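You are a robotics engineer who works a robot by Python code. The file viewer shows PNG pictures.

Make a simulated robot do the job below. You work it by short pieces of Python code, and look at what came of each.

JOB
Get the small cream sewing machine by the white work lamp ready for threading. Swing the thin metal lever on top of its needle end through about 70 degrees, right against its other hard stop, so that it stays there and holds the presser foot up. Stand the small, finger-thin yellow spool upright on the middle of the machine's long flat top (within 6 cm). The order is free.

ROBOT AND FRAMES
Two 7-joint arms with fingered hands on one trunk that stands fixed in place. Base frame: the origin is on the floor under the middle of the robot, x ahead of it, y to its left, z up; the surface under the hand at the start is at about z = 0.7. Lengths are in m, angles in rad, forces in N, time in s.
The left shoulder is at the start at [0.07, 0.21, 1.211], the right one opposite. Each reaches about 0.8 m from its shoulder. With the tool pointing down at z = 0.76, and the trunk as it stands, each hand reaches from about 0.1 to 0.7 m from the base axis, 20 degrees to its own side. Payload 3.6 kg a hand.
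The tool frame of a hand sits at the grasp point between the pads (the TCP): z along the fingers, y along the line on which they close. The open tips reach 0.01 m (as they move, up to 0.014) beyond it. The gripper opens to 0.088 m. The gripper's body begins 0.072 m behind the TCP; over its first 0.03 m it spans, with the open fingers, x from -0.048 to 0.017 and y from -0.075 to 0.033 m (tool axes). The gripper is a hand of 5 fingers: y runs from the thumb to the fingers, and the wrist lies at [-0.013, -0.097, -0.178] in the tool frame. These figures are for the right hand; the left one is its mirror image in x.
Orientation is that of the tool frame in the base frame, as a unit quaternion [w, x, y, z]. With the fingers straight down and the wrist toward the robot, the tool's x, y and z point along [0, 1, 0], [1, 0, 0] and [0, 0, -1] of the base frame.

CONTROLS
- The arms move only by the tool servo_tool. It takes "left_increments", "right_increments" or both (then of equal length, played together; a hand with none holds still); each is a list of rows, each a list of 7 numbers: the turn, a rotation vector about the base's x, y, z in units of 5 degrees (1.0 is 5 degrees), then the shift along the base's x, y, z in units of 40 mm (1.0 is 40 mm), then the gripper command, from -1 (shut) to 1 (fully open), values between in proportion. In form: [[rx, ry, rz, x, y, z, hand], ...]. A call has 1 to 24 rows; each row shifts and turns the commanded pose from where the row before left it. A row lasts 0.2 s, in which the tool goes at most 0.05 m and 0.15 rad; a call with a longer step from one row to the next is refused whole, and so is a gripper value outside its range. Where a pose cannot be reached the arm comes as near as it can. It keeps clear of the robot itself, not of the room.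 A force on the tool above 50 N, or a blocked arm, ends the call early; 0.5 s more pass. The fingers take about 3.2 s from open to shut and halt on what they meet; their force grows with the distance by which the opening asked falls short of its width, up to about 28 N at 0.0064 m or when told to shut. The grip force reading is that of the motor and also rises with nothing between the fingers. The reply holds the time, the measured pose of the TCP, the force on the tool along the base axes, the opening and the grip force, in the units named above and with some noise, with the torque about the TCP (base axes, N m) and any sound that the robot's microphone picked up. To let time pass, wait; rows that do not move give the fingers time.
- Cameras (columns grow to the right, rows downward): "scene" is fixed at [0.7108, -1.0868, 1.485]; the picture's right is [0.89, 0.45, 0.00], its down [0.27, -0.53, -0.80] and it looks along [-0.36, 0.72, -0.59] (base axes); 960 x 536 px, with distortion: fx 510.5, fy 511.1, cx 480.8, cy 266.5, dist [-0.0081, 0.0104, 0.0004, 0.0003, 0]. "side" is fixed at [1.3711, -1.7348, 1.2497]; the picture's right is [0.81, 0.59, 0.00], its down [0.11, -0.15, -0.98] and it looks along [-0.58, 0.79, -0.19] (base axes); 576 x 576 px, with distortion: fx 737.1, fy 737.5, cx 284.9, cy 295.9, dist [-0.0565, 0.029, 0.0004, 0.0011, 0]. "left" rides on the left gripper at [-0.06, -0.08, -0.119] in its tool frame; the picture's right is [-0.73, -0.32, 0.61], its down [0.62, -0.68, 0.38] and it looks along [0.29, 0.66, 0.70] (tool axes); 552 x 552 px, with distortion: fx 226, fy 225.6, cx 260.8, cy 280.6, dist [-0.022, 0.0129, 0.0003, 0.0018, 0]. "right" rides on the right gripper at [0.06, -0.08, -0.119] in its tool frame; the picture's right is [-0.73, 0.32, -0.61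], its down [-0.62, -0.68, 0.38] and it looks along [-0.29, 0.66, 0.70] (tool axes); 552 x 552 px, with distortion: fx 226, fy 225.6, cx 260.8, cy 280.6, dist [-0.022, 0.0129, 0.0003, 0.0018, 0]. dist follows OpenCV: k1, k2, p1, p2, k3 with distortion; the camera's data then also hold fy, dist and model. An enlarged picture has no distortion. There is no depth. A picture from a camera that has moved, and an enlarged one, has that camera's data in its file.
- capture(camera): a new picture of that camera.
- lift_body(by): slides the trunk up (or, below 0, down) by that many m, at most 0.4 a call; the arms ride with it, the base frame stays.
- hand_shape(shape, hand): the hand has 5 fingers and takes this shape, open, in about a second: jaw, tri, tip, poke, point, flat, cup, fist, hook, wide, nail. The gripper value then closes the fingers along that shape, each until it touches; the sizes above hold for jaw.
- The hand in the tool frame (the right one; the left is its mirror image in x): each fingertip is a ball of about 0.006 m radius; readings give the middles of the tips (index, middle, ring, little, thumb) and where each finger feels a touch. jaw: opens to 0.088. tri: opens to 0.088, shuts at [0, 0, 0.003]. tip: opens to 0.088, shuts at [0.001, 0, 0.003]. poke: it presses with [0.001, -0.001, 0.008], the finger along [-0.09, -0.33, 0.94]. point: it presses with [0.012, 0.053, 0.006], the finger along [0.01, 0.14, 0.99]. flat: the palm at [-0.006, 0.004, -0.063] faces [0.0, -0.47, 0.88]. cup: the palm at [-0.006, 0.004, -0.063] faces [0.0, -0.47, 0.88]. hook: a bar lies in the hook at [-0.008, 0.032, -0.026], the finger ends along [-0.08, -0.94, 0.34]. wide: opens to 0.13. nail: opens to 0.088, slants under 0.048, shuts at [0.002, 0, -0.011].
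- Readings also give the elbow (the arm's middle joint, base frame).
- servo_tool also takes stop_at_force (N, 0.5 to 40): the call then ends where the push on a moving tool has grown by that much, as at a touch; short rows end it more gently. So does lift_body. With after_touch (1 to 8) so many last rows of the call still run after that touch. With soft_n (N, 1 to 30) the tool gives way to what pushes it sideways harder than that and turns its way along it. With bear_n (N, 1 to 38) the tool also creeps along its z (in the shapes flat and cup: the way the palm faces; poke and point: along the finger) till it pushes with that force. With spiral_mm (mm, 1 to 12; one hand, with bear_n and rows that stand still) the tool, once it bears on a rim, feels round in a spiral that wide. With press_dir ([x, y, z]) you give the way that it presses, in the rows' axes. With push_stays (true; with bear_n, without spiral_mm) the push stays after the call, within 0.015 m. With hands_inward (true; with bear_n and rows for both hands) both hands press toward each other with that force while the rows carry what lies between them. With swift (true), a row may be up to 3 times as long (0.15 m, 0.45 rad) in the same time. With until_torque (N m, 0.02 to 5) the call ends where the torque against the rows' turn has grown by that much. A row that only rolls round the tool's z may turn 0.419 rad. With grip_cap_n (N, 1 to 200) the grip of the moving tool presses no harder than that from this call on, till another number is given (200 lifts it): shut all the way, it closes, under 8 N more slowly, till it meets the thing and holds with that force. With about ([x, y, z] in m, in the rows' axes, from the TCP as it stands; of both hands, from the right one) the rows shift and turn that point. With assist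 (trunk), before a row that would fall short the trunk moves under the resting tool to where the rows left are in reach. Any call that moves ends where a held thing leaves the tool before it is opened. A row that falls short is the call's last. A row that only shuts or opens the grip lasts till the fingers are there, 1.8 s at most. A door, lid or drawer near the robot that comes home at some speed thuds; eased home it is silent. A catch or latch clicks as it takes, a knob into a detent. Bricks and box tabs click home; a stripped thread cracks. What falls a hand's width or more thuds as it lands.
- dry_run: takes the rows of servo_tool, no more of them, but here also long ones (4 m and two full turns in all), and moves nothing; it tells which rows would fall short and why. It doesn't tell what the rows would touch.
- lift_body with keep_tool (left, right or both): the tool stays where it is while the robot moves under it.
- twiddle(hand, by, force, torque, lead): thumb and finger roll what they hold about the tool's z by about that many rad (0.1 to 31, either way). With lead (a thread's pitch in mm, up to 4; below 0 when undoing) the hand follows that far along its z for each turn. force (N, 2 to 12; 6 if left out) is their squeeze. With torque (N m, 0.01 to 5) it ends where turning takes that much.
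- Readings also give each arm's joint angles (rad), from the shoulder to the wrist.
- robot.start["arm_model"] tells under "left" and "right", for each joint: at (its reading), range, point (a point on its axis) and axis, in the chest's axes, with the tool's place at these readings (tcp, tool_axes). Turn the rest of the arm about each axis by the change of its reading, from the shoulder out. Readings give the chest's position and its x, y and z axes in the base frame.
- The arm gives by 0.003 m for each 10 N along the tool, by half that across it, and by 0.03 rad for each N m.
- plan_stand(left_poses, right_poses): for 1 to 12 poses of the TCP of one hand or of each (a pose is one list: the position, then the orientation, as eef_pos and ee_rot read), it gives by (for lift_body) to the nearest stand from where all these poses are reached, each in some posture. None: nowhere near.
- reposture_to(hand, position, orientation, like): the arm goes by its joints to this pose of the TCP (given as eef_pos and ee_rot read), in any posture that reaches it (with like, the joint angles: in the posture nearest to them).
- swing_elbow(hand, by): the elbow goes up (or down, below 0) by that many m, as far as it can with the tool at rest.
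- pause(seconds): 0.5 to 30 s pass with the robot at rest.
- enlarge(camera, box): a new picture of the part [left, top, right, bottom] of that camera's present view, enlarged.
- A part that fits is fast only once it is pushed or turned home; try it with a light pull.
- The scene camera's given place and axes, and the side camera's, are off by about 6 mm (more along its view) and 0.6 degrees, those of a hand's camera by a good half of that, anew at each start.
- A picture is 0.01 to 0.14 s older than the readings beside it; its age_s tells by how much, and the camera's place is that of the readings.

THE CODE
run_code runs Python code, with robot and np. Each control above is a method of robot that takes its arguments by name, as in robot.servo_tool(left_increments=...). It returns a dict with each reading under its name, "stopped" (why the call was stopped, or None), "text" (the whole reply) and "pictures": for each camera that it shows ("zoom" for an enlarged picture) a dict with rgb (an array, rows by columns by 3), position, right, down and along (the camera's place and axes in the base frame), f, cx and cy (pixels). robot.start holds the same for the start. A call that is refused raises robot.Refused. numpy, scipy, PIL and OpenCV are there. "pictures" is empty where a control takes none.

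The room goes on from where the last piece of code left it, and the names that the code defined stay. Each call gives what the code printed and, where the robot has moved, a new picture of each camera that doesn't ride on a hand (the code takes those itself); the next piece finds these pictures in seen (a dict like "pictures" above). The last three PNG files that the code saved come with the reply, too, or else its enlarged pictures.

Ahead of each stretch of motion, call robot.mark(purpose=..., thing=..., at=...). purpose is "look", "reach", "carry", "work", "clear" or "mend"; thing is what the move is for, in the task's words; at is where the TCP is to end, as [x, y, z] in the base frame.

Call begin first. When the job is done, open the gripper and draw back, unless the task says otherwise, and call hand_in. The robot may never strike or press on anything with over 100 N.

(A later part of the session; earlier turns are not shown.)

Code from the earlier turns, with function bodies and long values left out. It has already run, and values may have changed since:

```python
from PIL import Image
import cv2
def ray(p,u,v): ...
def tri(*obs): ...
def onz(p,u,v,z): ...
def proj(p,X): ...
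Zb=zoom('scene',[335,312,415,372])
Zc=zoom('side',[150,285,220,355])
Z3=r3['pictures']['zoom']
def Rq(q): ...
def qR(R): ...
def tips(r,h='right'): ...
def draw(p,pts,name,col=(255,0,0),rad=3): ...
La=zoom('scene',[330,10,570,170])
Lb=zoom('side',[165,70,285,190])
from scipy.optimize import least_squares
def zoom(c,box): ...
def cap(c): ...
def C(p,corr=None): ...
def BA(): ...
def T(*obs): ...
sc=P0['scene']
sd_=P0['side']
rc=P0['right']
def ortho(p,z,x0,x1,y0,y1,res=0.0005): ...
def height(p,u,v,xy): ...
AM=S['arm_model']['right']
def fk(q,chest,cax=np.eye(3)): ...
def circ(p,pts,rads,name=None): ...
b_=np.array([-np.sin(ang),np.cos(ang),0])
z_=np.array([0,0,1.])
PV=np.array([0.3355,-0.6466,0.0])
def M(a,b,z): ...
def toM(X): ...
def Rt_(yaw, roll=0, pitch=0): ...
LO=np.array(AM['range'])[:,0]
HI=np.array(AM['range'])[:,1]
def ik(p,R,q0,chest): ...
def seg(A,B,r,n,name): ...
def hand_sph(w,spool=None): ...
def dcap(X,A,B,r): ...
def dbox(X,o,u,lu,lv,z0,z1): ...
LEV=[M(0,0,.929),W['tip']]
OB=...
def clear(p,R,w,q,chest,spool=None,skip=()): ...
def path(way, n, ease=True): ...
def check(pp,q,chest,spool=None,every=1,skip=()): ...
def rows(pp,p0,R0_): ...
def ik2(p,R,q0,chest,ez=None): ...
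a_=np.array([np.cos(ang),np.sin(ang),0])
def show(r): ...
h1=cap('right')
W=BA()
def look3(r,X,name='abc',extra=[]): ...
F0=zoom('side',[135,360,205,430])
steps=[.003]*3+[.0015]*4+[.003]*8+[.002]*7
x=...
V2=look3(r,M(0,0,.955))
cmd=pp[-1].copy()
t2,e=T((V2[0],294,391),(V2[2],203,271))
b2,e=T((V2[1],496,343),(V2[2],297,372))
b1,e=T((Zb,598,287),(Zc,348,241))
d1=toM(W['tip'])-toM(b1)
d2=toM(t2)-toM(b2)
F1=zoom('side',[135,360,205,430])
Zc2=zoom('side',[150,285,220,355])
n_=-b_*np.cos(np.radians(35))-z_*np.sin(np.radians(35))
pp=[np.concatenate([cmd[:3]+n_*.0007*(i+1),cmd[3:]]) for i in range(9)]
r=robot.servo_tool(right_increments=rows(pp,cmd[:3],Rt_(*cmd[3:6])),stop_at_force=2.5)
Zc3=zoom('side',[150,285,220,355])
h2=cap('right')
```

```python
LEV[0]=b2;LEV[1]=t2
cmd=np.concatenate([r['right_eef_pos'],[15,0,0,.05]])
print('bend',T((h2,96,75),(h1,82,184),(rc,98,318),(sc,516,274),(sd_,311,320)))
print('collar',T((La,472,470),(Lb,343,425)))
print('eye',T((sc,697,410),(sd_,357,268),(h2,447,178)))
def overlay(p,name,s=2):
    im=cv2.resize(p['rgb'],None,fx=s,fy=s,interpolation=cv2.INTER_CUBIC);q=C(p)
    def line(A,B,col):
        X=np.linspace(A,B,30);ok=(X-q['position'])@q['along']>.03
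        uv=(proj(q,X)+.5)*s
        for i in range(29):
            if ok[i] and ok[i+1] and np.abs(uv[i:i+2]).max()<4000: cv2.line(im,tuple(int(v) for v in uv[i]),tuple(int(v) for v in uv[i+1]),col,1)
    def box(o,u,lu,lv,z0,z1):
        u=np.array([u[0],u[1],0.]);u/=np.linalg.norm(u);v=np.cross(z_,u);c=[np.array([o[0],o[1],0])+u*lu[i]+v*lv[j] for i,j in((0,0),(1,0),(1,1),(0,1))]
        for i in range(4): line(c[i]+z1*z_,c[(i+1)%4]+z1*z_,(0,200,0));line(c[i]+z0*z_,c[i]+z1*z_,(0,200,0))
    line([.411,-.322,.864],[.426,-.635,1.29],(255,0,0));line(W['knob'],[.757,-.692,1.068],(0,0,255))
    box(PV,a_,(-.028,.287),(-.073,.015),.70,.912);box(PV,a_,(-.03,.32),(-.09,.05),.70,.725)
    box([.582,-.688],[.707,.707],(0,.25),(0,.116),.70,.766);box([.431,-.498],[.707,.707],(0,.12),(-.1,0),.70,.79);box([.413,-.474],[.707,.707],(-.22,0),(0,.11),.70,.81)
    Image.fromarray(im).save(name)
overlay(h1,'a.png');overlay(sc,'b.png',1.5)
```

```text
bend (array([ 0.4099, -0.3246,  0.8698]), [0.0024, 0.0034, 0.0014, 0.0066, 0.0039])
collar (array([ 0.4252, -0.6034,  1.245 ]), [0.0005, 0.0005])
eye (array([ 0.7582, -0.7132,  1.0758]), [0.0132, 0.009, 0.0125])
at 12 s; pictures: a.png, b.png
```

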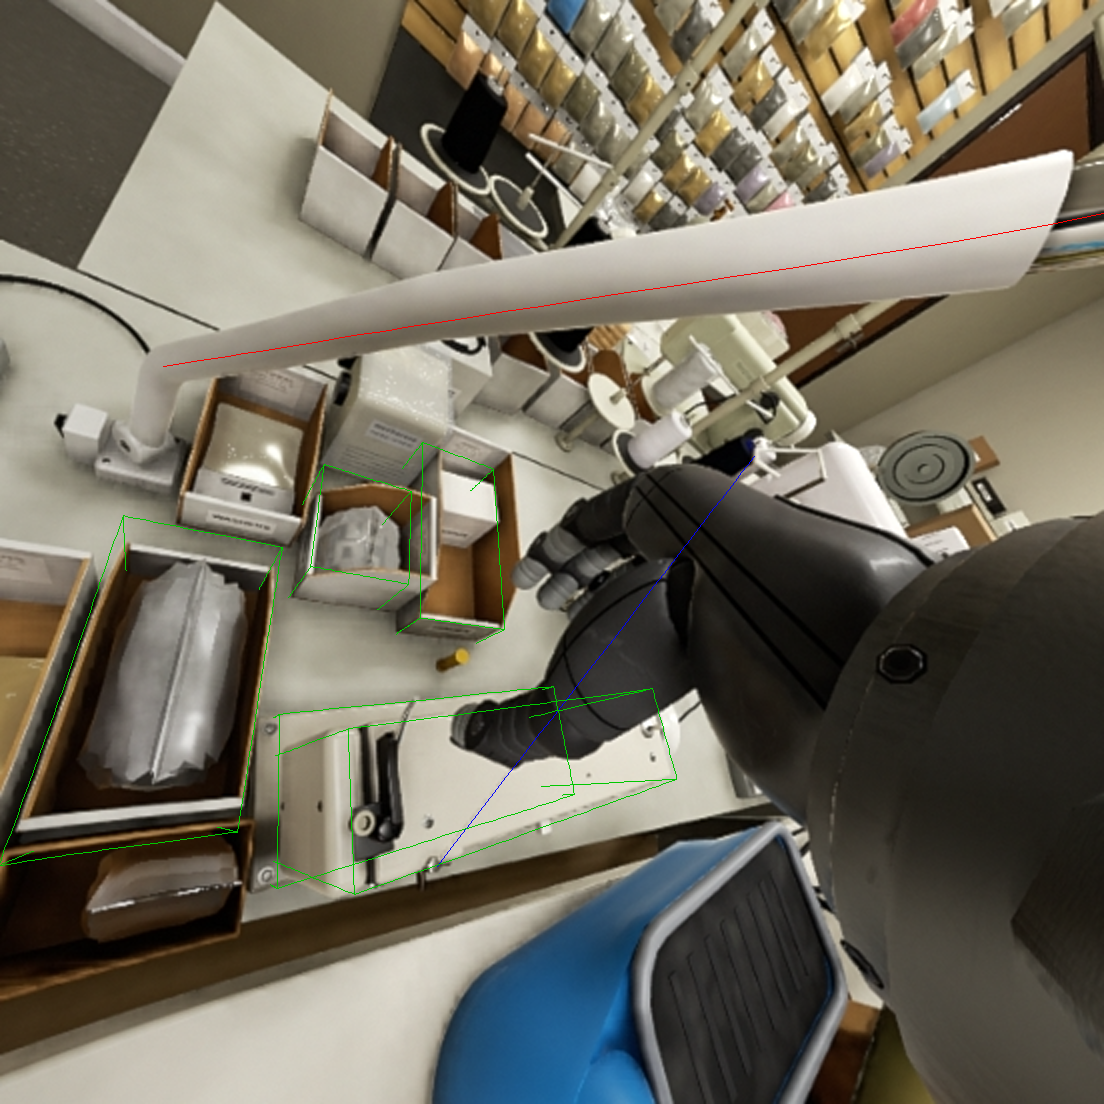

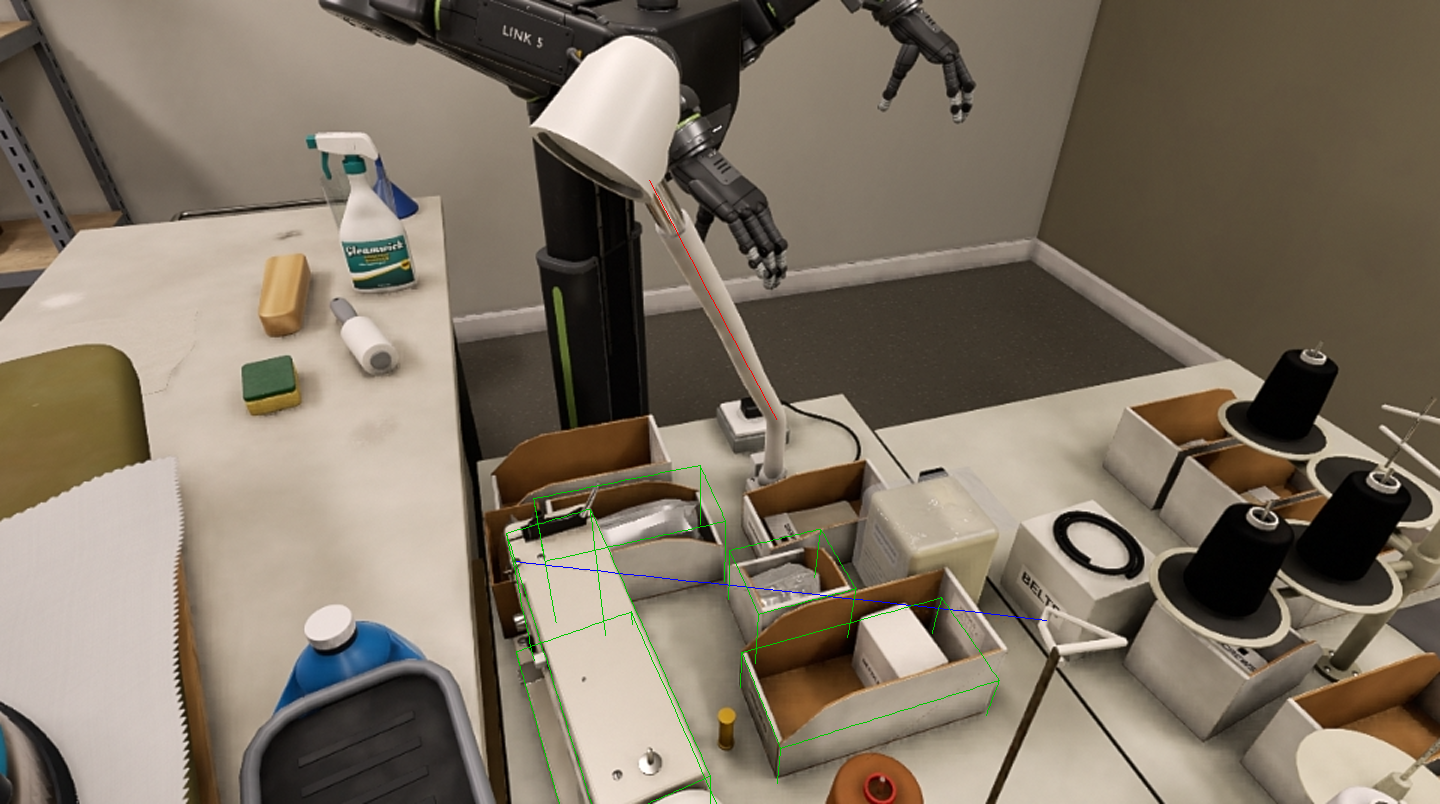

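```python
import time
PT=np.array(AM['point']);AXS=np.array(AM['axis']);AXS/=np.linalg.norm(AXS,axis=1)[:,None];AT=np.array(AM['at'])
KK=[np.array([[0,-a[2],a[1]],[a[2],0,-a[0]],[-a[1],a[0],0]]) for a in AXS];KK2=[k@k for k in KK];TC=np.array(AM['tcp']);TA=np.array(AM['tool_axes']).T;I3=np.eye(3)
def fk(q,chest,cax=None):
    R=I3;t=np.array(chest,float);P=np.zeros((7,3));AX=np.zeros((7,3));d=np.asarray(q)-AT;s=np.sin(d);c=1-np.cos(d)
    for i in range(7):
        P[i]=R@PT[i]+t;AX[i]=R@AXS[i];R=R@(I3+s[i]*KK[i]+c[i]*KK2[i]);t=P[i]-R@PT[i]
    return P,AX,R@TC+t,R@TA
def ik(p,R,q0,chest,mg=.03):
    q=np.array(q0,float)
    for it in range(8):
        P,AX,t,Rr=fk(q,chest);E=R@Rr.T;e=np.concatenate([p-t,.3*.5*np.array([E[2,1]-E[1,2],E[0,2]-E[2,0],E[1,0]-E[0,1]])])
        if np.linalg.norm(e)<1e-6: break
        J=np.vstack([np.cross(AX,t-P).T,.3*AX.T]);dq=J.T@np.linalg.solve(J@J.T+1e-6*np.eye(6),e)
        bad=(q+dq<LO+mg)|(q+dq>HI-mg)
        if bad.any():
            d0=(np.clip(q+dq,LO+mg,HI-mg)-q)*bad;J2=J*~bad;dq=d0+J2.T@np.linalg.solve(J2@J2.T+1e-4*np.eye(6),e-J@d0)
        q=np.clip(q+dq,LO+mg,HI-mg)
    return q,np.linalg.norm(e)
def check(pp,q,chest,spool=None,every=1,skip=()):
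    q=np.array(q)
    for i,x in enumerate(pp):
        R=Rt_(*x[3:6]);q,e=ik(x[:3],R,q,np.array(chest));c,el=clear(x[:3],R,x[6],q,np.array(chest),spool,skip)
        if i%every==0 or i==len(pp)-1: print(np.round(x[:3],3),np.round(x[3:6]),'e%.3f'%e,np.round(q,2),' '.join('%s/%s %d'%(k,n,d*1000) for d,k,n in c[:3]))
    return q
qc=np.array(r['right_joint angles']);chc=np.array(r['chest position'])
SP=(W['spooltop']+W['spoolbot'])/2
def optimise(head,via,tail,q,chest,spool=None,n=16,want=.045,iters=12):
    via=np.array(via,float);sc_=np.array([.01]*3+[3]*3)
    def build(x):
        v=via.copy();v[:,:6]+=x.reshape(-1,6)*sc_;return np.vstack([head,v,tail])
    def f(x):
        w=build(x);pp=path(w,n,False);qq=np.array(q);res=[]
        for y in pp:
            R=Rt_(*y[3:6]);qq,e=ik(y[:3],R,qq,chest);L=hand_sph(y[6],spool);P=fk(qq,chest)[0]
            X=np.vstack([y[:3]+np.array([l[0] for l in L])@R.T,P[5],P[6],np.linspace(P[4],P[5],6),P[3]]);rr=np.array([l[1] for l in L]+[.052,.04,.06]+[.047]*5+[.06])
            res+=[max(0,want-(g(X)-rr).min())*60 for g in OB.values()]+[e*200]
        z=np.vstack([w[0],pp])[:,:6]*np.array([1,1,1,.002,.002,.002])
        return np.concatenate([res,(np.diff(z,axis=0)*15).ravel(),(np.diff(z,2,axis=0)*40).ravel()])
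    s=least_squares(f,np.zeros(via.shape[0]*6),max_nfev=iters,diff_step=None);return build(s.x)
for yaw,pitch in((-45,0),(-52,0),(-52,6)):
    w2=[cmd,list(cmd[:3]+b_*.016+z_*.016)+[14,0,0,.05],[.37,-.60,.965,-12,0,0,.05],[.445,-.615,.875,-38,0,pitch,.046],[SP[0],SP[1],.83,yaw,0,pitch,.044]]
    pp=path(w2,16);q=check(pp,qc,chc,every=2)
    for d in(.045,.086): check([pp[-1]-[0,0,d,0,0,0,0]],q,chc-[0,0,d])
    print(robot.dry_run(right_increments=rows(pp,cmd[:3],Rt_(*cmd[3:6])))['text'])
```

```text
[ 0.295 -0.647  0.969] [15.  0.  0.] e0.000 [ 1.11  2.02 -1.18  1.39  2.28 -1.17 -0.95] lever/fing 8 housing/fing 25 machine/fing 47
[ 0.314 -0.628  0.974] [10.  0.  0.] e0.000 [ 1.07  2.03 -1.13  1.49  2.23 -1.08 -0.78] lever/fing 29 housing/fing 33 machine/fing 53
[ 0.35  -0.605  0.969] [-4.  0.  0.] e0.000 [ 0.91  2.05 -1.03  1.67  2.05 -0.86 -0.32] housing/thumb 32 lever/thumb 45 machine/thumb 49
[ 0.387 -0.601  0.954] [-18.   0.   0.] e0.000 [ 0.68  2.01 -0.89  1.72  1.78 -0.74  0.18] housing/thumb 48 machine/thumb 51 lever/thumb 52
[ 0.418 -0.607  0.908] [-31.   0.   0.] e0.000 [ 0.47  1.9  -0.76  1.69  1.45 -0.72  0.65] tube/cam 22 machine/fing 30 thread/fing 43
[ 0.451 -0.618  0.87 ] [-39.   0.   0.] e0.000 [ 0.39  1.68 -0.61  1.56  1.21 -0.86  0.83] machine/fing 33 tube/wrist 33 thread/fing 42
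[ 0.484 -0.642  0.847] [-43.   0.   0.] e0.000 [ 0.47  1.41 -0.48  1.34  1.02 -1.02  0.72] machine/fing 31 thread/palm 38 tube/wrist 48
[ 0.509 -0.667  0.834] [-45.   0.   0.] e0.000 [ 0.66  1.23 -0.48  1.09  0.91 -1.06  0.55] machine/fing 26 thread/flange 31 housing/fore 41
[ 0.517 -0.675  0.83 ] [-45.   0.   0.] e0.000 [ 0.73  1.17 -0.49  0.99  0.88 -1.05  0.49] machine/fing 24 thread/flange 24 housing/fore 37
[ 0.517 -0.675  0.785] [-45.   0.   0.] e0.000 [ 0.73  1.17 -0.49  0.99  0.88 -1.05  0.49] housing/fore 9 machine/fore 14 lever/fore 20
[ 0.517 -0.675  0.744] [-45.   0.   0.] e0.000 [ 0.73  1.17 -0.49  0.99  0.88 -1.05  0.49] machine/fore -3 housing/fore 5 lever/fore 16
every row is in reach
right fingertips at the last pose, as now bent (base frame): [[0.542, -0.693, 0.826], [0.533, -0.704, 0.827], [0.523, -0.714, 0.83], [0.515, -0.724, 0.84], [0.494, -0.652, 0.827]]
[ 0.295 -0.647  0.969] [15.  0.  0.] e0.000 [ 1.11  2.02 -1.18  1.39  2.28 -1.17 -0.95] lever/fing 9 housing/fing 25 machine/fing 47
[ 0.315 -0.628  0.974] [10.  0.  0.] e0.000 [ 1.07  2.03 -1.13  1.5   2.22 -1.08 -0.77] lever/fing 29 housing/fing 33 machine/fing 53
[ 0.352 -0.605  0.969] [-5.  0.  0.] e0.000 [ 0.9   2.05 -1.03  1.67  2.04 -0.85 -0.31] housing/thumb 32 lever/thumb 45 machine/thumb 49
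[ 0.388 -0.601  0.952] [-19.   0.   0.] e0.000 [ 0.67  2.01 -0.88  1.71  1.77 -0.74  0.19] housing/thumb 48 machine/thumb 50 lever/thumb 52
[ 0.421 -0.608  0.905] [-31.   0.   0.] e0.000 [ 0.47  1.88 -0.76  1.68  1.45 -0.72  0.64] tube/cam 23 machine/fing 30 thread/fing 42
[ 0.454 -0.619  0.868] [-40.   0.   0.] e0.000 [ 0.4   1.66 -0.6   1.55  1.18 -0.89  0.85] tube/wrist 32 machine/fing 33 thread/palm 42
[ 0.486 -0.643  0.846] [-47.   0.   0.] e0.000 [ 0.5   1.38 -0.48  1.33  0.96 -1.07  0.79] machine/fing 29 thread/palm 38 tube/wrist 45
[ 0.51  -0.668  0.833] [-51.   0.   0.] e0.000 [ 0.68  1.21 -0.49  1.09  0.83 -1.11  0.68] machine/fing 24 thread/flange 36 housing/fore 43
[ 0.517 -0.675  0.83 ] [-52.   0.   0.] e0.000 [ 0.74  1.16 -0.5   1.    0.79 -1.11  0.65] machine/fing 22 thread/flange 30 housing/fore 41
[ 0.517 -0.675  0.785] [-52.   0.   0.] e0.000 [ 0.74  1.16 -0.5   1.    0.79 -1.11  0.65] housing/fore 16 machine/fore 19 lever/fore 29
[ 0.517 -0.675  0.744] [-52.   0.   0.] e0.000 [ 0.74  1.16 -0.5   1.    0.79 -1.11  0.65] machine/fore 4 housing/fore 13 bed/fing 15
every row is in reach
right fingertips at the last pose, as now bent (base frame): [[0.54, -0.696, 0.826], [0.53, -0.706, 0.827], [0.519, -0.714, 0.83], [0.509, -0.723, 0.84], [0.497, -0.65, 0.827]]
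[ 0.295 -0.647  0.969] [15.  0.  0.] e0.000 [ 1.11  2.02 -1.18  1.39  2.28 -1.17 -0.95] lever/fing 9 housing/fing 25 machine/fing 47
[ 0.315 -0.628  0.974] [10.  0.  0.] e0.000 [ 1.07  2.03 -1.13  1.5   2.22 -1.08 -0.77] lever/fing 29 housing/fing 33 machine/fing 53
[ 0.352 -0.605  0.969] [-5.  0.  0.] e0.000 [ 0.9   2.05 -1.03  1.67  2.04 -0.85 -0.3 ] housing/thumb 32 lever/thumb 45 machine/thumb 49
[ 0.388 -0.601  0.952] [-19.   0.   1.] e0.000 [ 0.68  2.01 -0.89  1.72  1.77 -0.72  0.2 ] housing/thumb 48 machine/thumb 50 lever/thumb 52
[ 0.421 -0.608  0.905] [-31.   0.   5.] e0.000 [ 0.48  1.93 -0.83  1.74  1.34 -0.61  0.77] tube/cam 28 machine/fing 31 thread/fing 44
[ 0.454 -0.619  0.868] [-40.   0.   6.] e0.000 [ 0.43  1.72 -0.72  1.64  1.04 -0.77  1.03] machine/fing 34 tube/cam 34 thread/fing 45
[ 0.486 -0.643  0.846] [-47.   0.   6.] e0.000 [ 0.48  1.47 -0.6   1.43  0.9  -0.94  0.97] machine/fing 31 thread/palm 41 tube/wrist 43
[ 0.51  -0.668  0.833] [-51.   0.   6.] e0.000 [ 0.61  1.29 -0.57  1.21  0.79 -1.    0.86] machine/fing 25 thread/palm 43 housing/fore 45
[ 0.517 -0.675  0.83 ] [-52.   0.   6.] e0.000 [ 0.66  1.24 -0.57  1.13  0.76 -1.    0.82] machine/fing 23 housing/fore 40 thread/flange 41
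[ 0.517 -0.675  0.785] [-52.   0.   6.] e0.000 [ 0.66  1.24 -0.57  1.13  0.76 -1.    0.82] housing/fore 16 machine/fore 20 lever/fore 28
[ 0.517 -0.675  0.744] [-52.   0.   6.] e0.000 [ 0.66  1.24 -0.57  1.13  0.76 -1.    0.82] machine/fore 6 housing/fore 13 bed/fing 18
every row is in reach
right fingertips at the last pose, as now bent (base frame): [[0.54, -0.697, 0.83], [0.53, -0.706, 0.831], [0.518, -0.714, 0.834], [0.508, -0.722, 0.844], [0.498, -0.65, 0.824]]
at 12 s; pictures: scene, side
```

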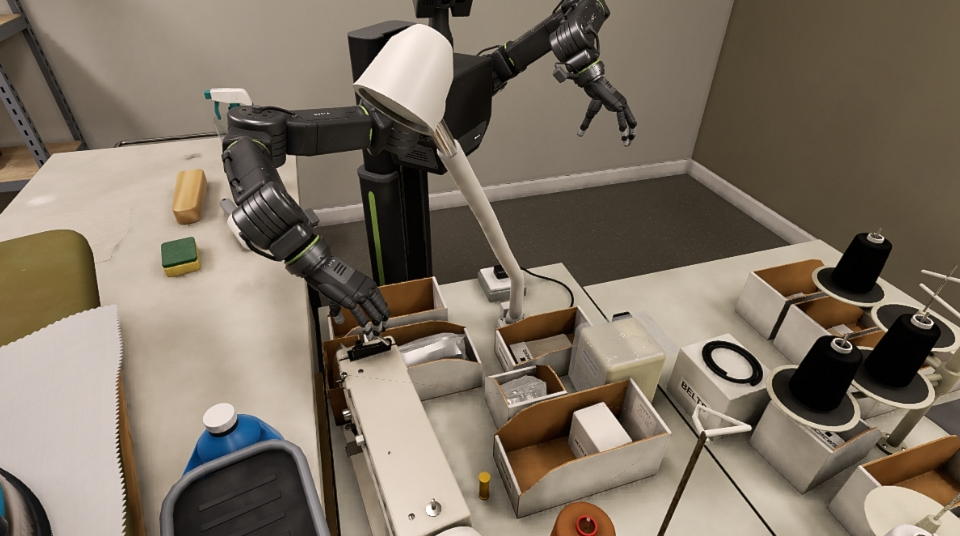

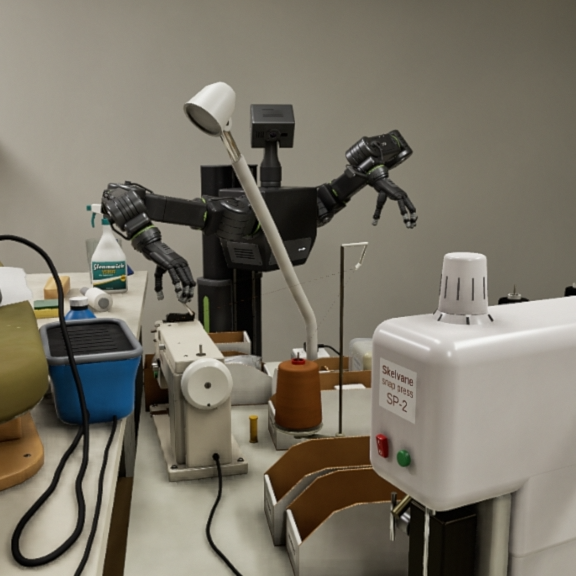

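```python
m1=T((Z3,727,70),(h2,208,101));m2=T((Z3,797,153),(h2,250,153));print(m1,m2)
OB['motor']=lambda X:dbox(X,[.57,-.53],[.707,.707],(-.005,.13),(-.01,.135),.70,.865)
for yaw,roll,pitch in((-52,0,0),(-52,-6,0),(-56,-6,0),(-56,-9,0),(-56,-6,4)):
    w2=[cmd,list(cmd[:3]+b_*.016+z_*.016)+[14,0,0,.05],[.37,-.60,.96,-10,0,0,.05],[.445,-.615,.87,-36,0,pitch,.046],[.505,-.66,.815,yaw,roll,pitch,.044],[SP[0],SP[1],.78,yaw,roll,pitch,.044],[SP[0],SP[1],.744,yaw,roll,pitch,.044]]
    pp=path(w2,20);print(yaw,roll,pitch)
    q=qc
    for x in pp[:9]: q,_=ik(x[:3],Rt_(*x[3:6]),q,chc)
    q=check(pp[9:],q,chc,every=2)
    print(robot.dry_run(right_increments=rows(pp,cmd[:3],Rt_(*cmd[3:6])))['text'].split('right fingertips')[0])
```

```text
(array([ 0.5638, -0.3829,  0.8692]), [0.0219, 0.0219]) (array([ 0.6374, -0.4499,  0.8482]), [0.0027, 0.0027])
-52 0 0
[ 0.422 -0.608  0.9  ] [-29.   0.   0.] e0.000 [ 0.52  1.86 -0.8   1.66  1.46 -0.72  0.57] tube/cam 28 machine/fing 32 thread/fing 43
[ 0.454 -0.619  0.862] [-39.   0.   0.] e0.000 [ 0.45  1.65 -0.66  1.55  1.19 -0.87  0.82] machine/fing 34 tube/wrist 37 thread/palm 44
[ 0.488 -0.643  0.836] [-49.   0.   0.] e0.000 [ 0.55  1.37 -0.56  1.32  0.94 -1.06  0.85] machine/fing 30 thread/palm 47 tube/wrist 49
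[ 0.51  -0.666  0.805] [-52.   0.   0.] e0.000 [ 0.68  1.2  -0.57  1.07  0.83 -1.05  0.75] machine/fing 25 housing/fore 32 hinges/thumb 41
[ 0.517 -0.675  0.769] [-52.   0.   0.] e0.000 [ 0.71  1.11 -0.59  0.9   0.8  -0.95  0.68] housing/fore 20 machine/fing 22 hinges/thumb 26
[ 0.517 -0.675  0.744] [-52.   0.   0.] e0.000 [ 0.7   1.07 -0.6   0.84  0.79 -0.9   0.67] bed/fing 15 machine/fore 17 housing/fore 20
every row is in reach

-52 -6 0
[ 0.423 -0.608  0.9  ] [-29.   0.   0.] e0.000 [ 0.52  1.86 -0.79  1.66  1.46 -0.72  0.58] tube/cam 28 machine/fing 32 thread/fing 43
[ 0.454 -0.619  0.861] [-39.  -0.   0.] e0.000 [ 0.45  1.65 -0.66  1.55  1.18 -0.88  0.82] machine/fing 34 tube/wrist 36 thread/palm 44
[ 0.488 -0.643  0.836] [-49.  -4.   0.] e0.000 [ 0.58  1.33 -0.54  1.31  0.85 -1.15  0.82] machine/fing 33 tube/wrist 42 thread/palm 49
[ 0.51  -0.666  0.805] [-52.  -6.   0.] e0.000 [ 0.72  1.15 -0.57  1.05  0.71 -1.13  0.72] machine/fing 28 hinges/thumb 41 housing/fore 41
[ 0.517 -0.675  0.769] [-52.  -6.   0.] e0.000 [ 0.75  1.06 -0.59  0.88  0.68 -1.03  0.67] machine/fing 25 hinges/thumb 27 motor/cam 30
[ 0.517 -0.675  0.744] [-52.  -6.   0.] e0.000 [ 0.74  1.02 -0.6   0.82  0.67 -0.97  0.67] bed/fing 17 hinges/thumb 19 motor/cam 24
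every row is in reach

-56 -6 0
[ 0.424 -0.608  0.898] [-29.   0.   0.] e0.000 [ 0.52  1.85 -0.79  1.66  1.46 -0.72  0.57] tube/cam 28 machine/fing 32 thread/fing 43
[ 0.455 -0.62   0.86 ] [-40.  -0.   0.] e0.000 [ 0.46  1.63 -0.65  1.54  1.16 -0.89  0.84] machine/fing 34 tube/wrist 35 thread/palm 44
[ 0.488 -0.643  0.836] [-52.  -4.   0.] e0.000 [ 0.6   1.31 -0.54  1.31  0.81 -1.19  0.87] machine/fing 31 tube/wrist 39 thread/palm 49
[ 0.51  -0.666  0.806] [-56.  -6.   0.] e0.000 [ 0.74  1.13 -0.58  1.04  0.67 -1.17  0.79] machine/fing 26 hinges/thumb 41 housing/fore 45
[ 0.517 -0.675  0.769] [-56.  -6.   0.] e0.000 [ 0.77  1.04 -0.6   0.87  0.63 -1.07  0.74] machine/fing 23 hinges/thumb 25 motor/cam 25
[ 0.517 -0.675  0.744] [-56.  -6.   0.] e0.000 [ 0.76  1.01 -0.61  0.8   0.62 -1.    0.74] bed/fing 17 hinges/thumb 17 motor/cam 19
every row is in reach

-56 -9 0
[ 0.424 -0.608  0.897] [-29.   0.   0.] e0.000 [ 0.51  1.85 -0.79  1.66  1.45 -0.72  0.58] tube/cam 28 machine/fing 32 thread/fing 43
[ 0.456 -0.62   0.86 ] [-40.  -1.   0.] e0.000 [ 0.45  1.63 -0.65  1.54  1.15 -0.9   0.84] machine/fing 34 tube/wrist 34 thread/palm 44
[ 0.488 -0.643  0.836] [-52.  -7.   0.] e0.000 [ 0.61  1.28 -0.54  1.3   0.77 -1.24  0.85] machine/fing 32 tube/wrist 37 thread/palm 50
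[ 0.51  -0.666  0.806] [-56.  -9.   0.] e0.000 [ 0.77  1.11 -0.59  1.03  0.62 -1.21  0.77] machine/fing 28 hinges/thumb 41 motor/cam 43
[ 0.517 -0.675  0.769] [-56.  -9.   0.] e0.000 [ 0.8   1.02 -0.61  0.85  0.58 -1.1   0.72] motor/cam 18 hinges/thumb 25 machine/fing 25
[ 0.517 -0.675  0.744] [-56.  -9.   0.] e0.000 [ 0.79  0.98 -0.62  0.78  0.56 -1.03  0.73] motor/cam 13 hinges/thumb 15 bed/fing 18
every row is in reach

-56 -6 4
[ 0.424 -0.608  0.898] [-29.   0.   3.] e0.000 [ 0.52  1.88 -0.84  1.7   1.39 -0.63  0.65] machine/fing 32 tube/cam 32 thread/fing 44
[ 0.455 -0.619  0.861] [-40.  -0.   4.] e0.000 [ 0.47  1.68 -0.73  1.6   1.07 -0.81  0.96] machine/fing 34 tube/wrist 37 thread/palm 47
[ 0.488 -0.643  0.836] [-52.  -4.   4.] e0.000 [ 0.57  1.36 -0.6   1.38  0.77 -1.13  0.98] machine/fing 31 tube/wrist 35 thread/palm 50
[ 0.51  -0.666  0.806] [-56.  -6.   4.] e0.000 [ 0.69  1.17 -0.62  1.12  0.64 -1.13  0.89] machine/fing 27 hinges/thumb 39 housing/fore 44
[ 0.517 -0.675  0.769] [-56.  -6.   4.] e0.000 [ 0.72  1.09 -0.64  0.96  0.6  -1.03  0.86] motor/cam 21 machine/fing 24 hinges/thumb 25
[ 0.517 -0.675  0.744] [-56.  -6.   4.] e0.000 [ 0.7   1.05 -0.65  0.9   0.58 -0.97  0.87] hinges/thumb 16 motor/cam 17 bed/fing 19
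every row is in reach
at 12 s; pictures: scene, side
```

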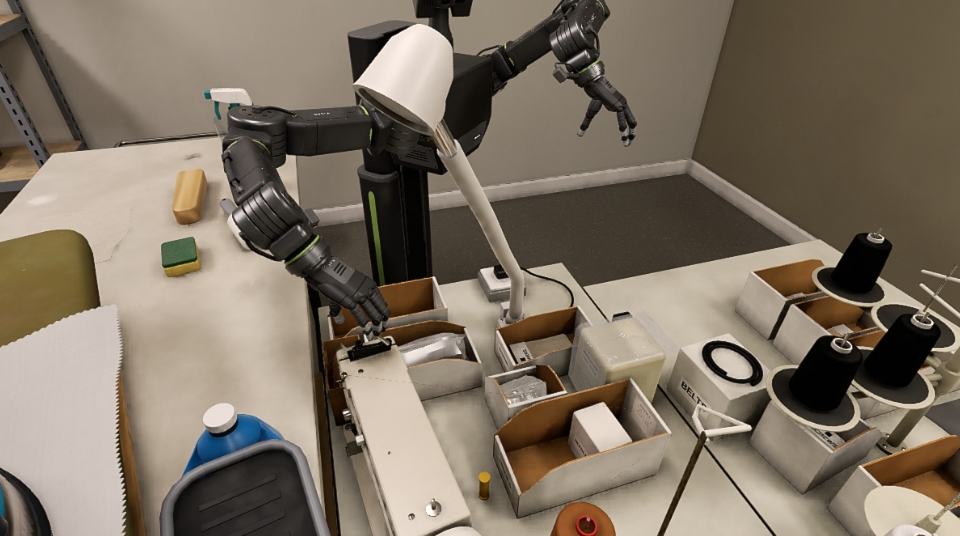

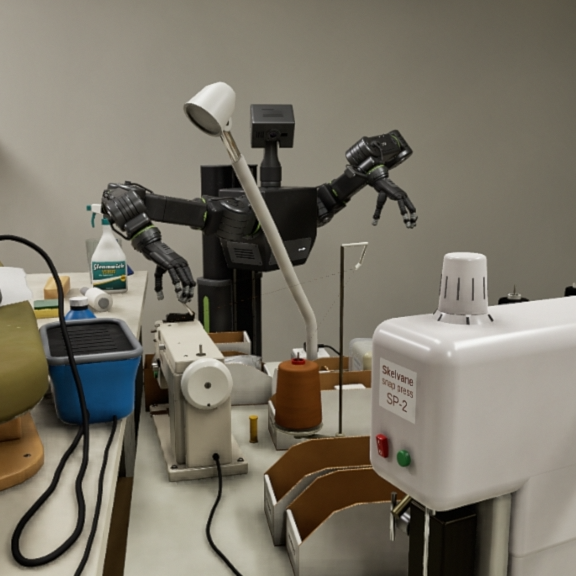

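```python
Rg=Rt_(-52);G=SP-Rg@np.array([-.0012,0,0]);G[2]=.744
w2=[cmd,list(cmd[:3]+b_*.016+z_*.016)+[14,0,0,.05],[.37,-.60,.96,-10,0,0,.05],[.445,-.615,.87,-36,0,0,.046],[.503,-.659,.82,-51,0,0,.042],[G[0],G[1],.785,-52,0,0,.042]]
pp=path(w2,20)
rw=rows(pp,cmd[:3],Rt_(*cmd[3:6]));print(np.abs(np.array(rw)).max(0))
robot.mark(purpose='reach',thing='yellow spool',at=[float(v) for v in G])
r=robot.servo_tool(right_increments=rw);show(r);cmd=pp[-1].copy()
qc=np.array(r['right_joint angles']);chc=np.array(r['chest position'])
check([cmd,np.concatenate([G,cmd[3:]])],qc,chc)
V3=look3(r,W['spooltop'],extra=[W['spooltop'],W['spoolbot']])
```

```text
[0.     0.     1.3208 0.4209 0.2947 0.5236 0.1364]
clock: 16.9
right_eef_pos: [0.5169, -0.6759, 0.7856]
right_ee_rot: [-0.002, 0.945, 0.327, -0.001]
right_force: [-0.3, 0.3, -0.4]
right_torque: [-0.02, -0.03, 0.04]
right_gripper_width: 0.0418
right_gripper_force: 0.0
right_shape: jaw
right_fingertips: [[0.0048, 0.0276, 0.0036], [-0.0083, 0.027, 0.0029], [-0.023, 0.0268, -0.0006], [-0.036, 0.0291, -0.0106], [0.0003, -0.0279, 0.0024]]
right_joint angles: [0.737, 1.157, -0.646, 0.963, 0.843, -0.983, 0.709]
right_elbow: [0.1804, -0.4826, 0.996]
right joints allow a turn about the tool's z of: [0.873, -0.698]
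trunk travel left (down, up): [-0.617, 0.323]
chest position: [0.0031, -0.0037, 1.0818]
chest axes: [[1.0, 0.0, -0.0026], [0.0, 1.0, 0.002], [0.0026, -0.002, 1.0]]
[ 0.518 -0.675  0.785] [-52.   0.   0.] e0.000 [ 0.74  1.14 -0.65  0.95  0.84 -0.97  0.71] machine/fing 23 housing/fore 25 hinges/thumb 29
[ 0.518 -0.675  0.744] [-52.   0.   0.] e0.000 [ 0.71  1.08 -0.66  0.85  0.82 -0.88  0.7 ] bed/fing 16 machine/fore 17 housing/fore 20
at 17 s; pictures: scene, side, a.png, b.png, c.png
```

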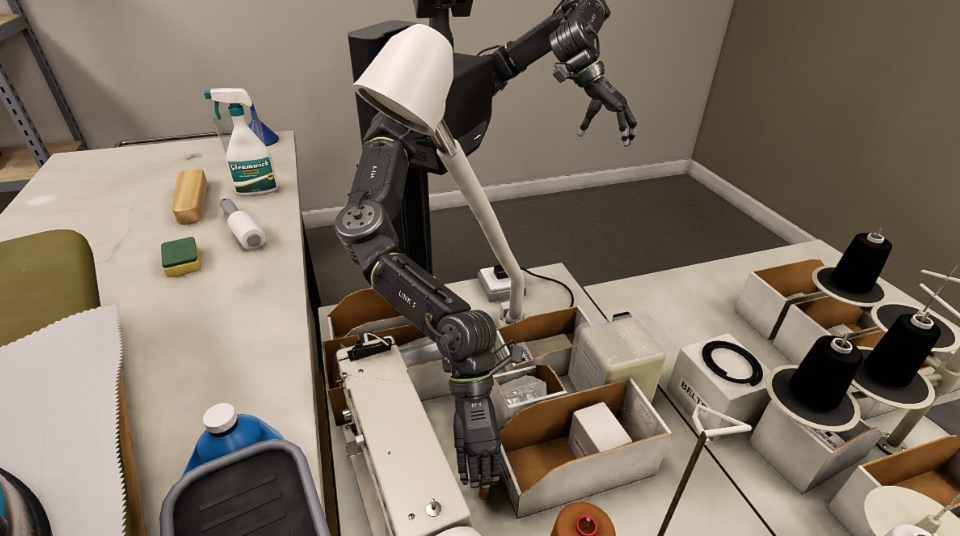

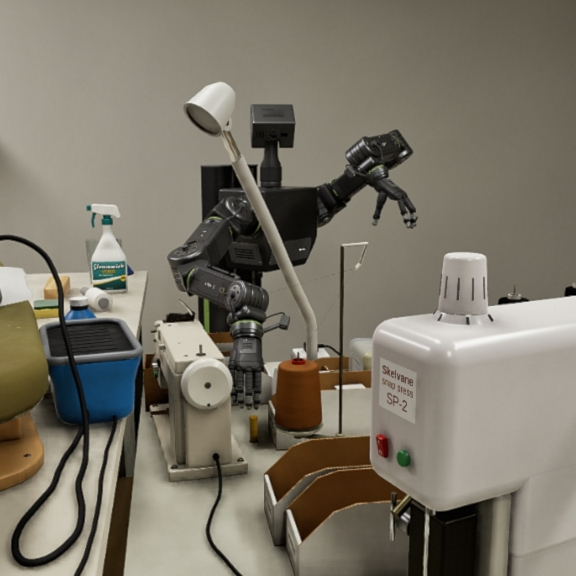

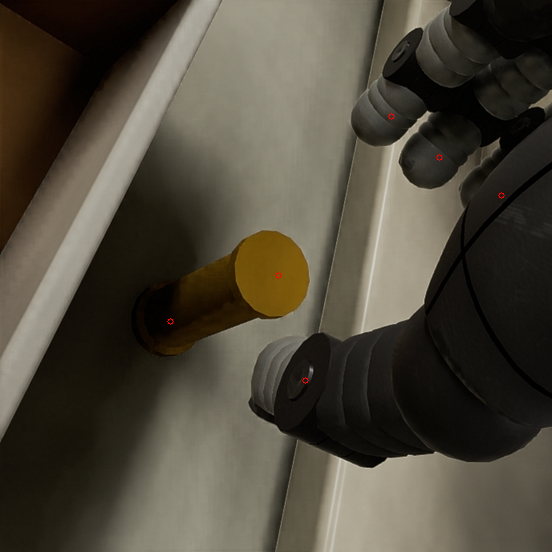

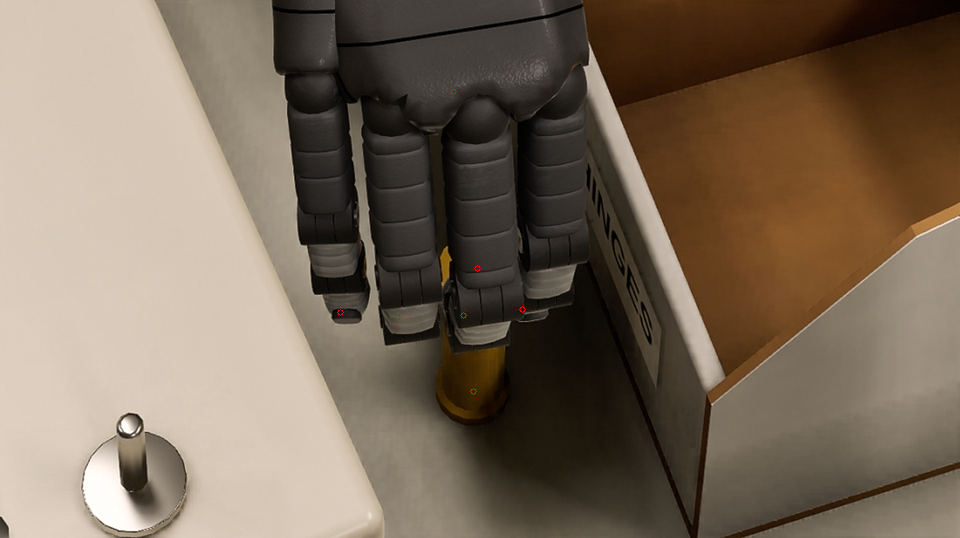

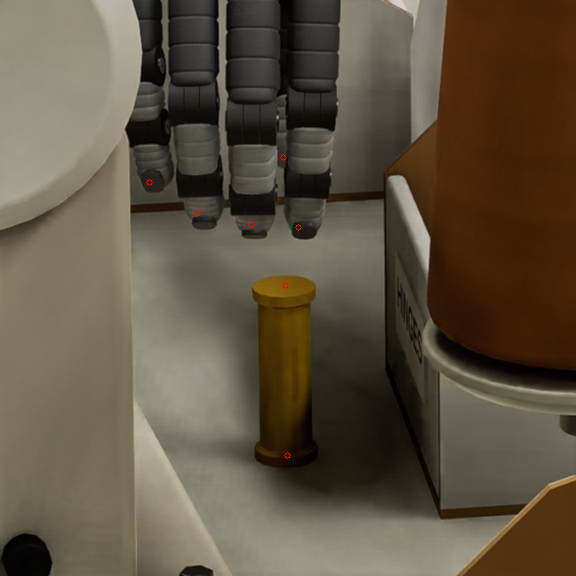

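```python
X,e=T((V3[0],271,274),(V3[2],284,286));rel=Rg.T@(X-np.array(r['right_eef_pos']));print(X,e,rel)
dy=float(np.clip(rel[1]*0.6,-.002,.002))
tgt=cmd.copy();tgt[:3]+=Rg@np.array([0,dy,0]);tgt[2]=.743;tgt[6]=.034
pp=path([cmd,tgt],6)
robot.mark(purpose='reach',thing='yellow spool',at=[float(v) for v in tgt[:3]])
r=robot.servo_tool(right_increments=rows(pp,cmd[:3],Rt_(*cmd[3:6])));show(r);cmd=pp[-1].copy()
V4=look3(r,W['spooltop'],extra=[W['spooltop'],W['spoolbot']])
```

```text
[ 0.5174 -0.6746  0.7542] [0.0007, 0.0007] [ 0.0012 -0.0007  0.0314]
clock: 18.7
right_eef_pos: [0.5193, -0.6741, 0.7428]
right_ee_rot: [-0.002, 0.945, 0.327, -0.001]
right_force: [0.5, 0.5, -0.5]
right_torque: [-0.03, 0.0, 0.0]
right_gripper_width: 0.0323
right_gripper_force: 0.0
right_shape: jaw
right_fingertips: [[0.0051, 0.0232, 0.0032], [-0.0089, 0.023, 0.0024], [-0.0235, 0.0238, -0.0001], [-0.0351, 0.0253, -0.0101], [0.0007, -0.0227, 0.0029]]
right_joint angles: [0.709, 1.087, -0.653, 0.864, 0.819, -0.888, 0.702]
right_elbow: [0.1941, -0.4736, 0.9761]
right joints allow a turn about the tool's z of: [0.698, -0.524]
trunk travel left (down, up): [-0.617, 0.323]
chest position: [0.003, -0.0036, 1.0818]
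chest axes: [[1.0, 0.0, -0.0026], [0.0, 1.0, 0.0019], [0.0026, -0.0019, 1.0]]
at 19 s; pictures: scene, side, a.png, b.png, c.png
```

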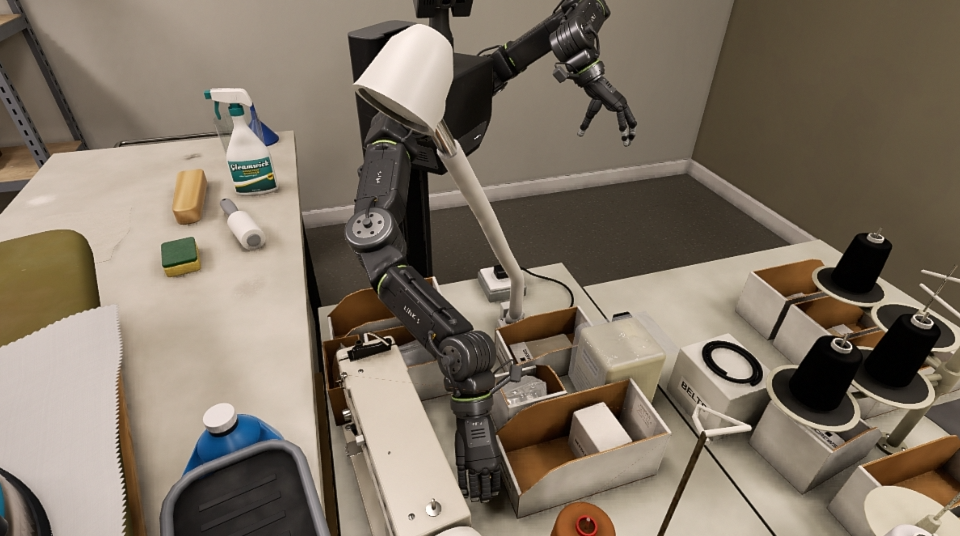

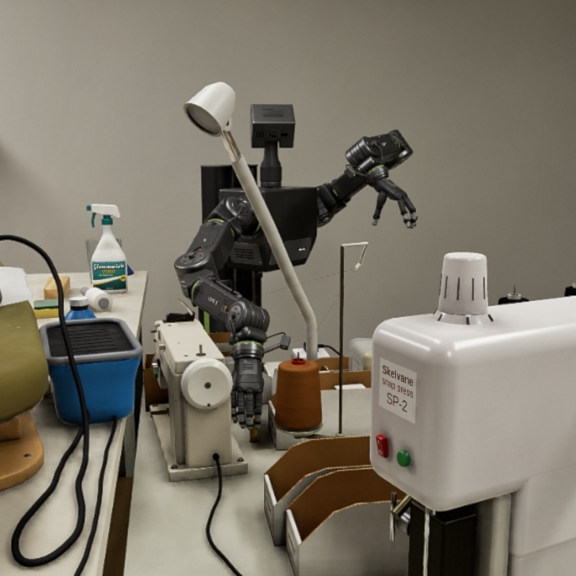

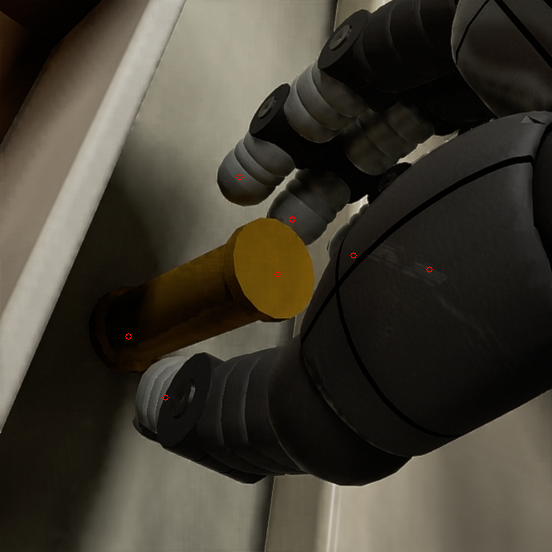

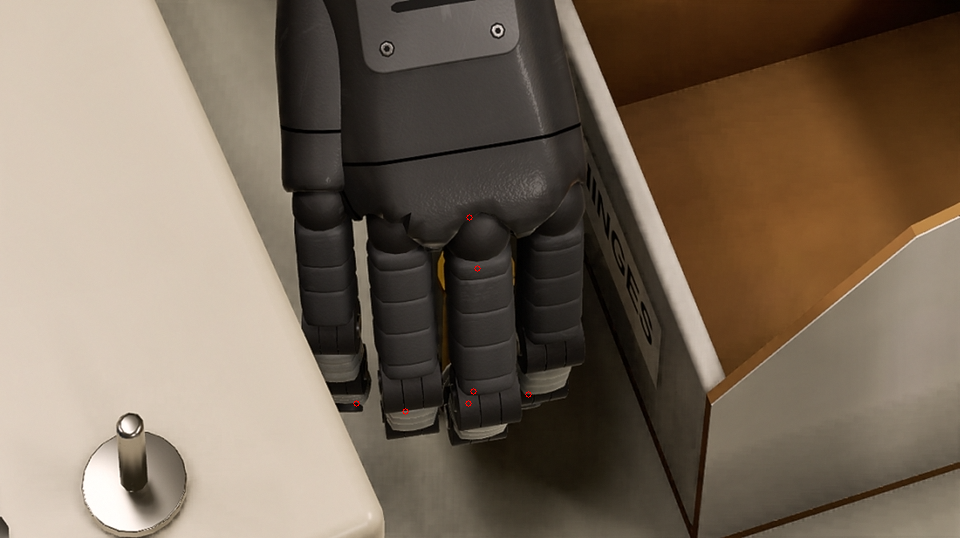

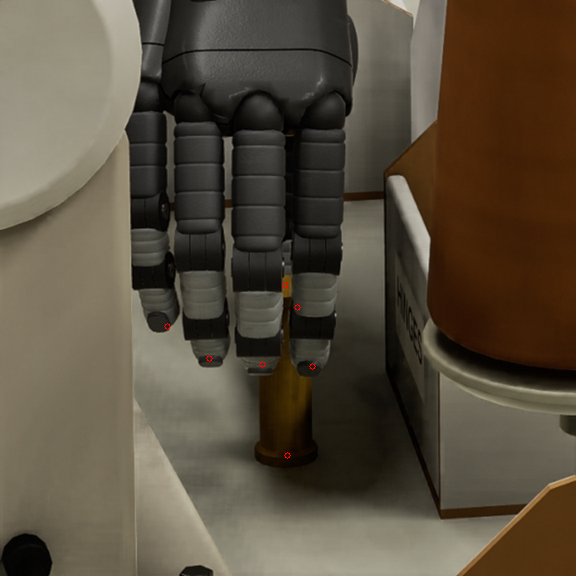

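```python
robot.mark(purpose='reach',thing='yellow spool',at=[float(v) for v in cmd[:3]])
r=robot.servo_tool(right_increments=[[0,0,0,0,0,0,-1]]*2,grip_cap_n=7);show(r);cmd[6]=0
V5=look3(r,W['spooltop'],extra=[W['spooltop'],W['spoolbot']])
```

```text
clock: 20.3
right_eef_pos: [0.5188, -0.674, 0.7423]
right_ee_rot: [-0.001, 0.945, 0.327, -0.001]
right_force: [-1.1, -0.2, 0.0]
right_mean force: [-0.25, -0.06, -0.03]
right_torque: [0.01, -0.01, 0.0]
right_gripper_width: 0.006
right_gripper_force: 5.3
right_shape: jaw
right_fingertips: [[0.0058, 0.0116, 0.004], [-0.0093, 0.0127, 0.0036], [-0.0232, 0.0053, -0.0003], [-0.0357, 0.0071, -0.0101], [0.0003, -0.0092, 0.0032]]
right_touch: [[0.0038, 0.0079, 0.0045], [-0.0078, 0.0085, 0.0038], -, -, [-0.0014, -0.0049, 0.003]]
right_joint angles: [0.705, 1.091, -0.653, 0.867, 0.819, -0.888, 0.703]
right_elbow: [0.1941, -0.4736, 0.9761]
right joints allow a turn about the tool's z of: [0.698, -0.524]
trunk travel left (down, up): [-0.617, 0.323]
chest position: [0.003, -0.0036, 1.0818]
chest axes: [[1.0, 0.0, -0.0026], [0.0, 1.0, 0.0019], [0.0026, -0.0019, 1.0]]
at 20 s; pictures: scene, side, a.png, b.png, c.png
```

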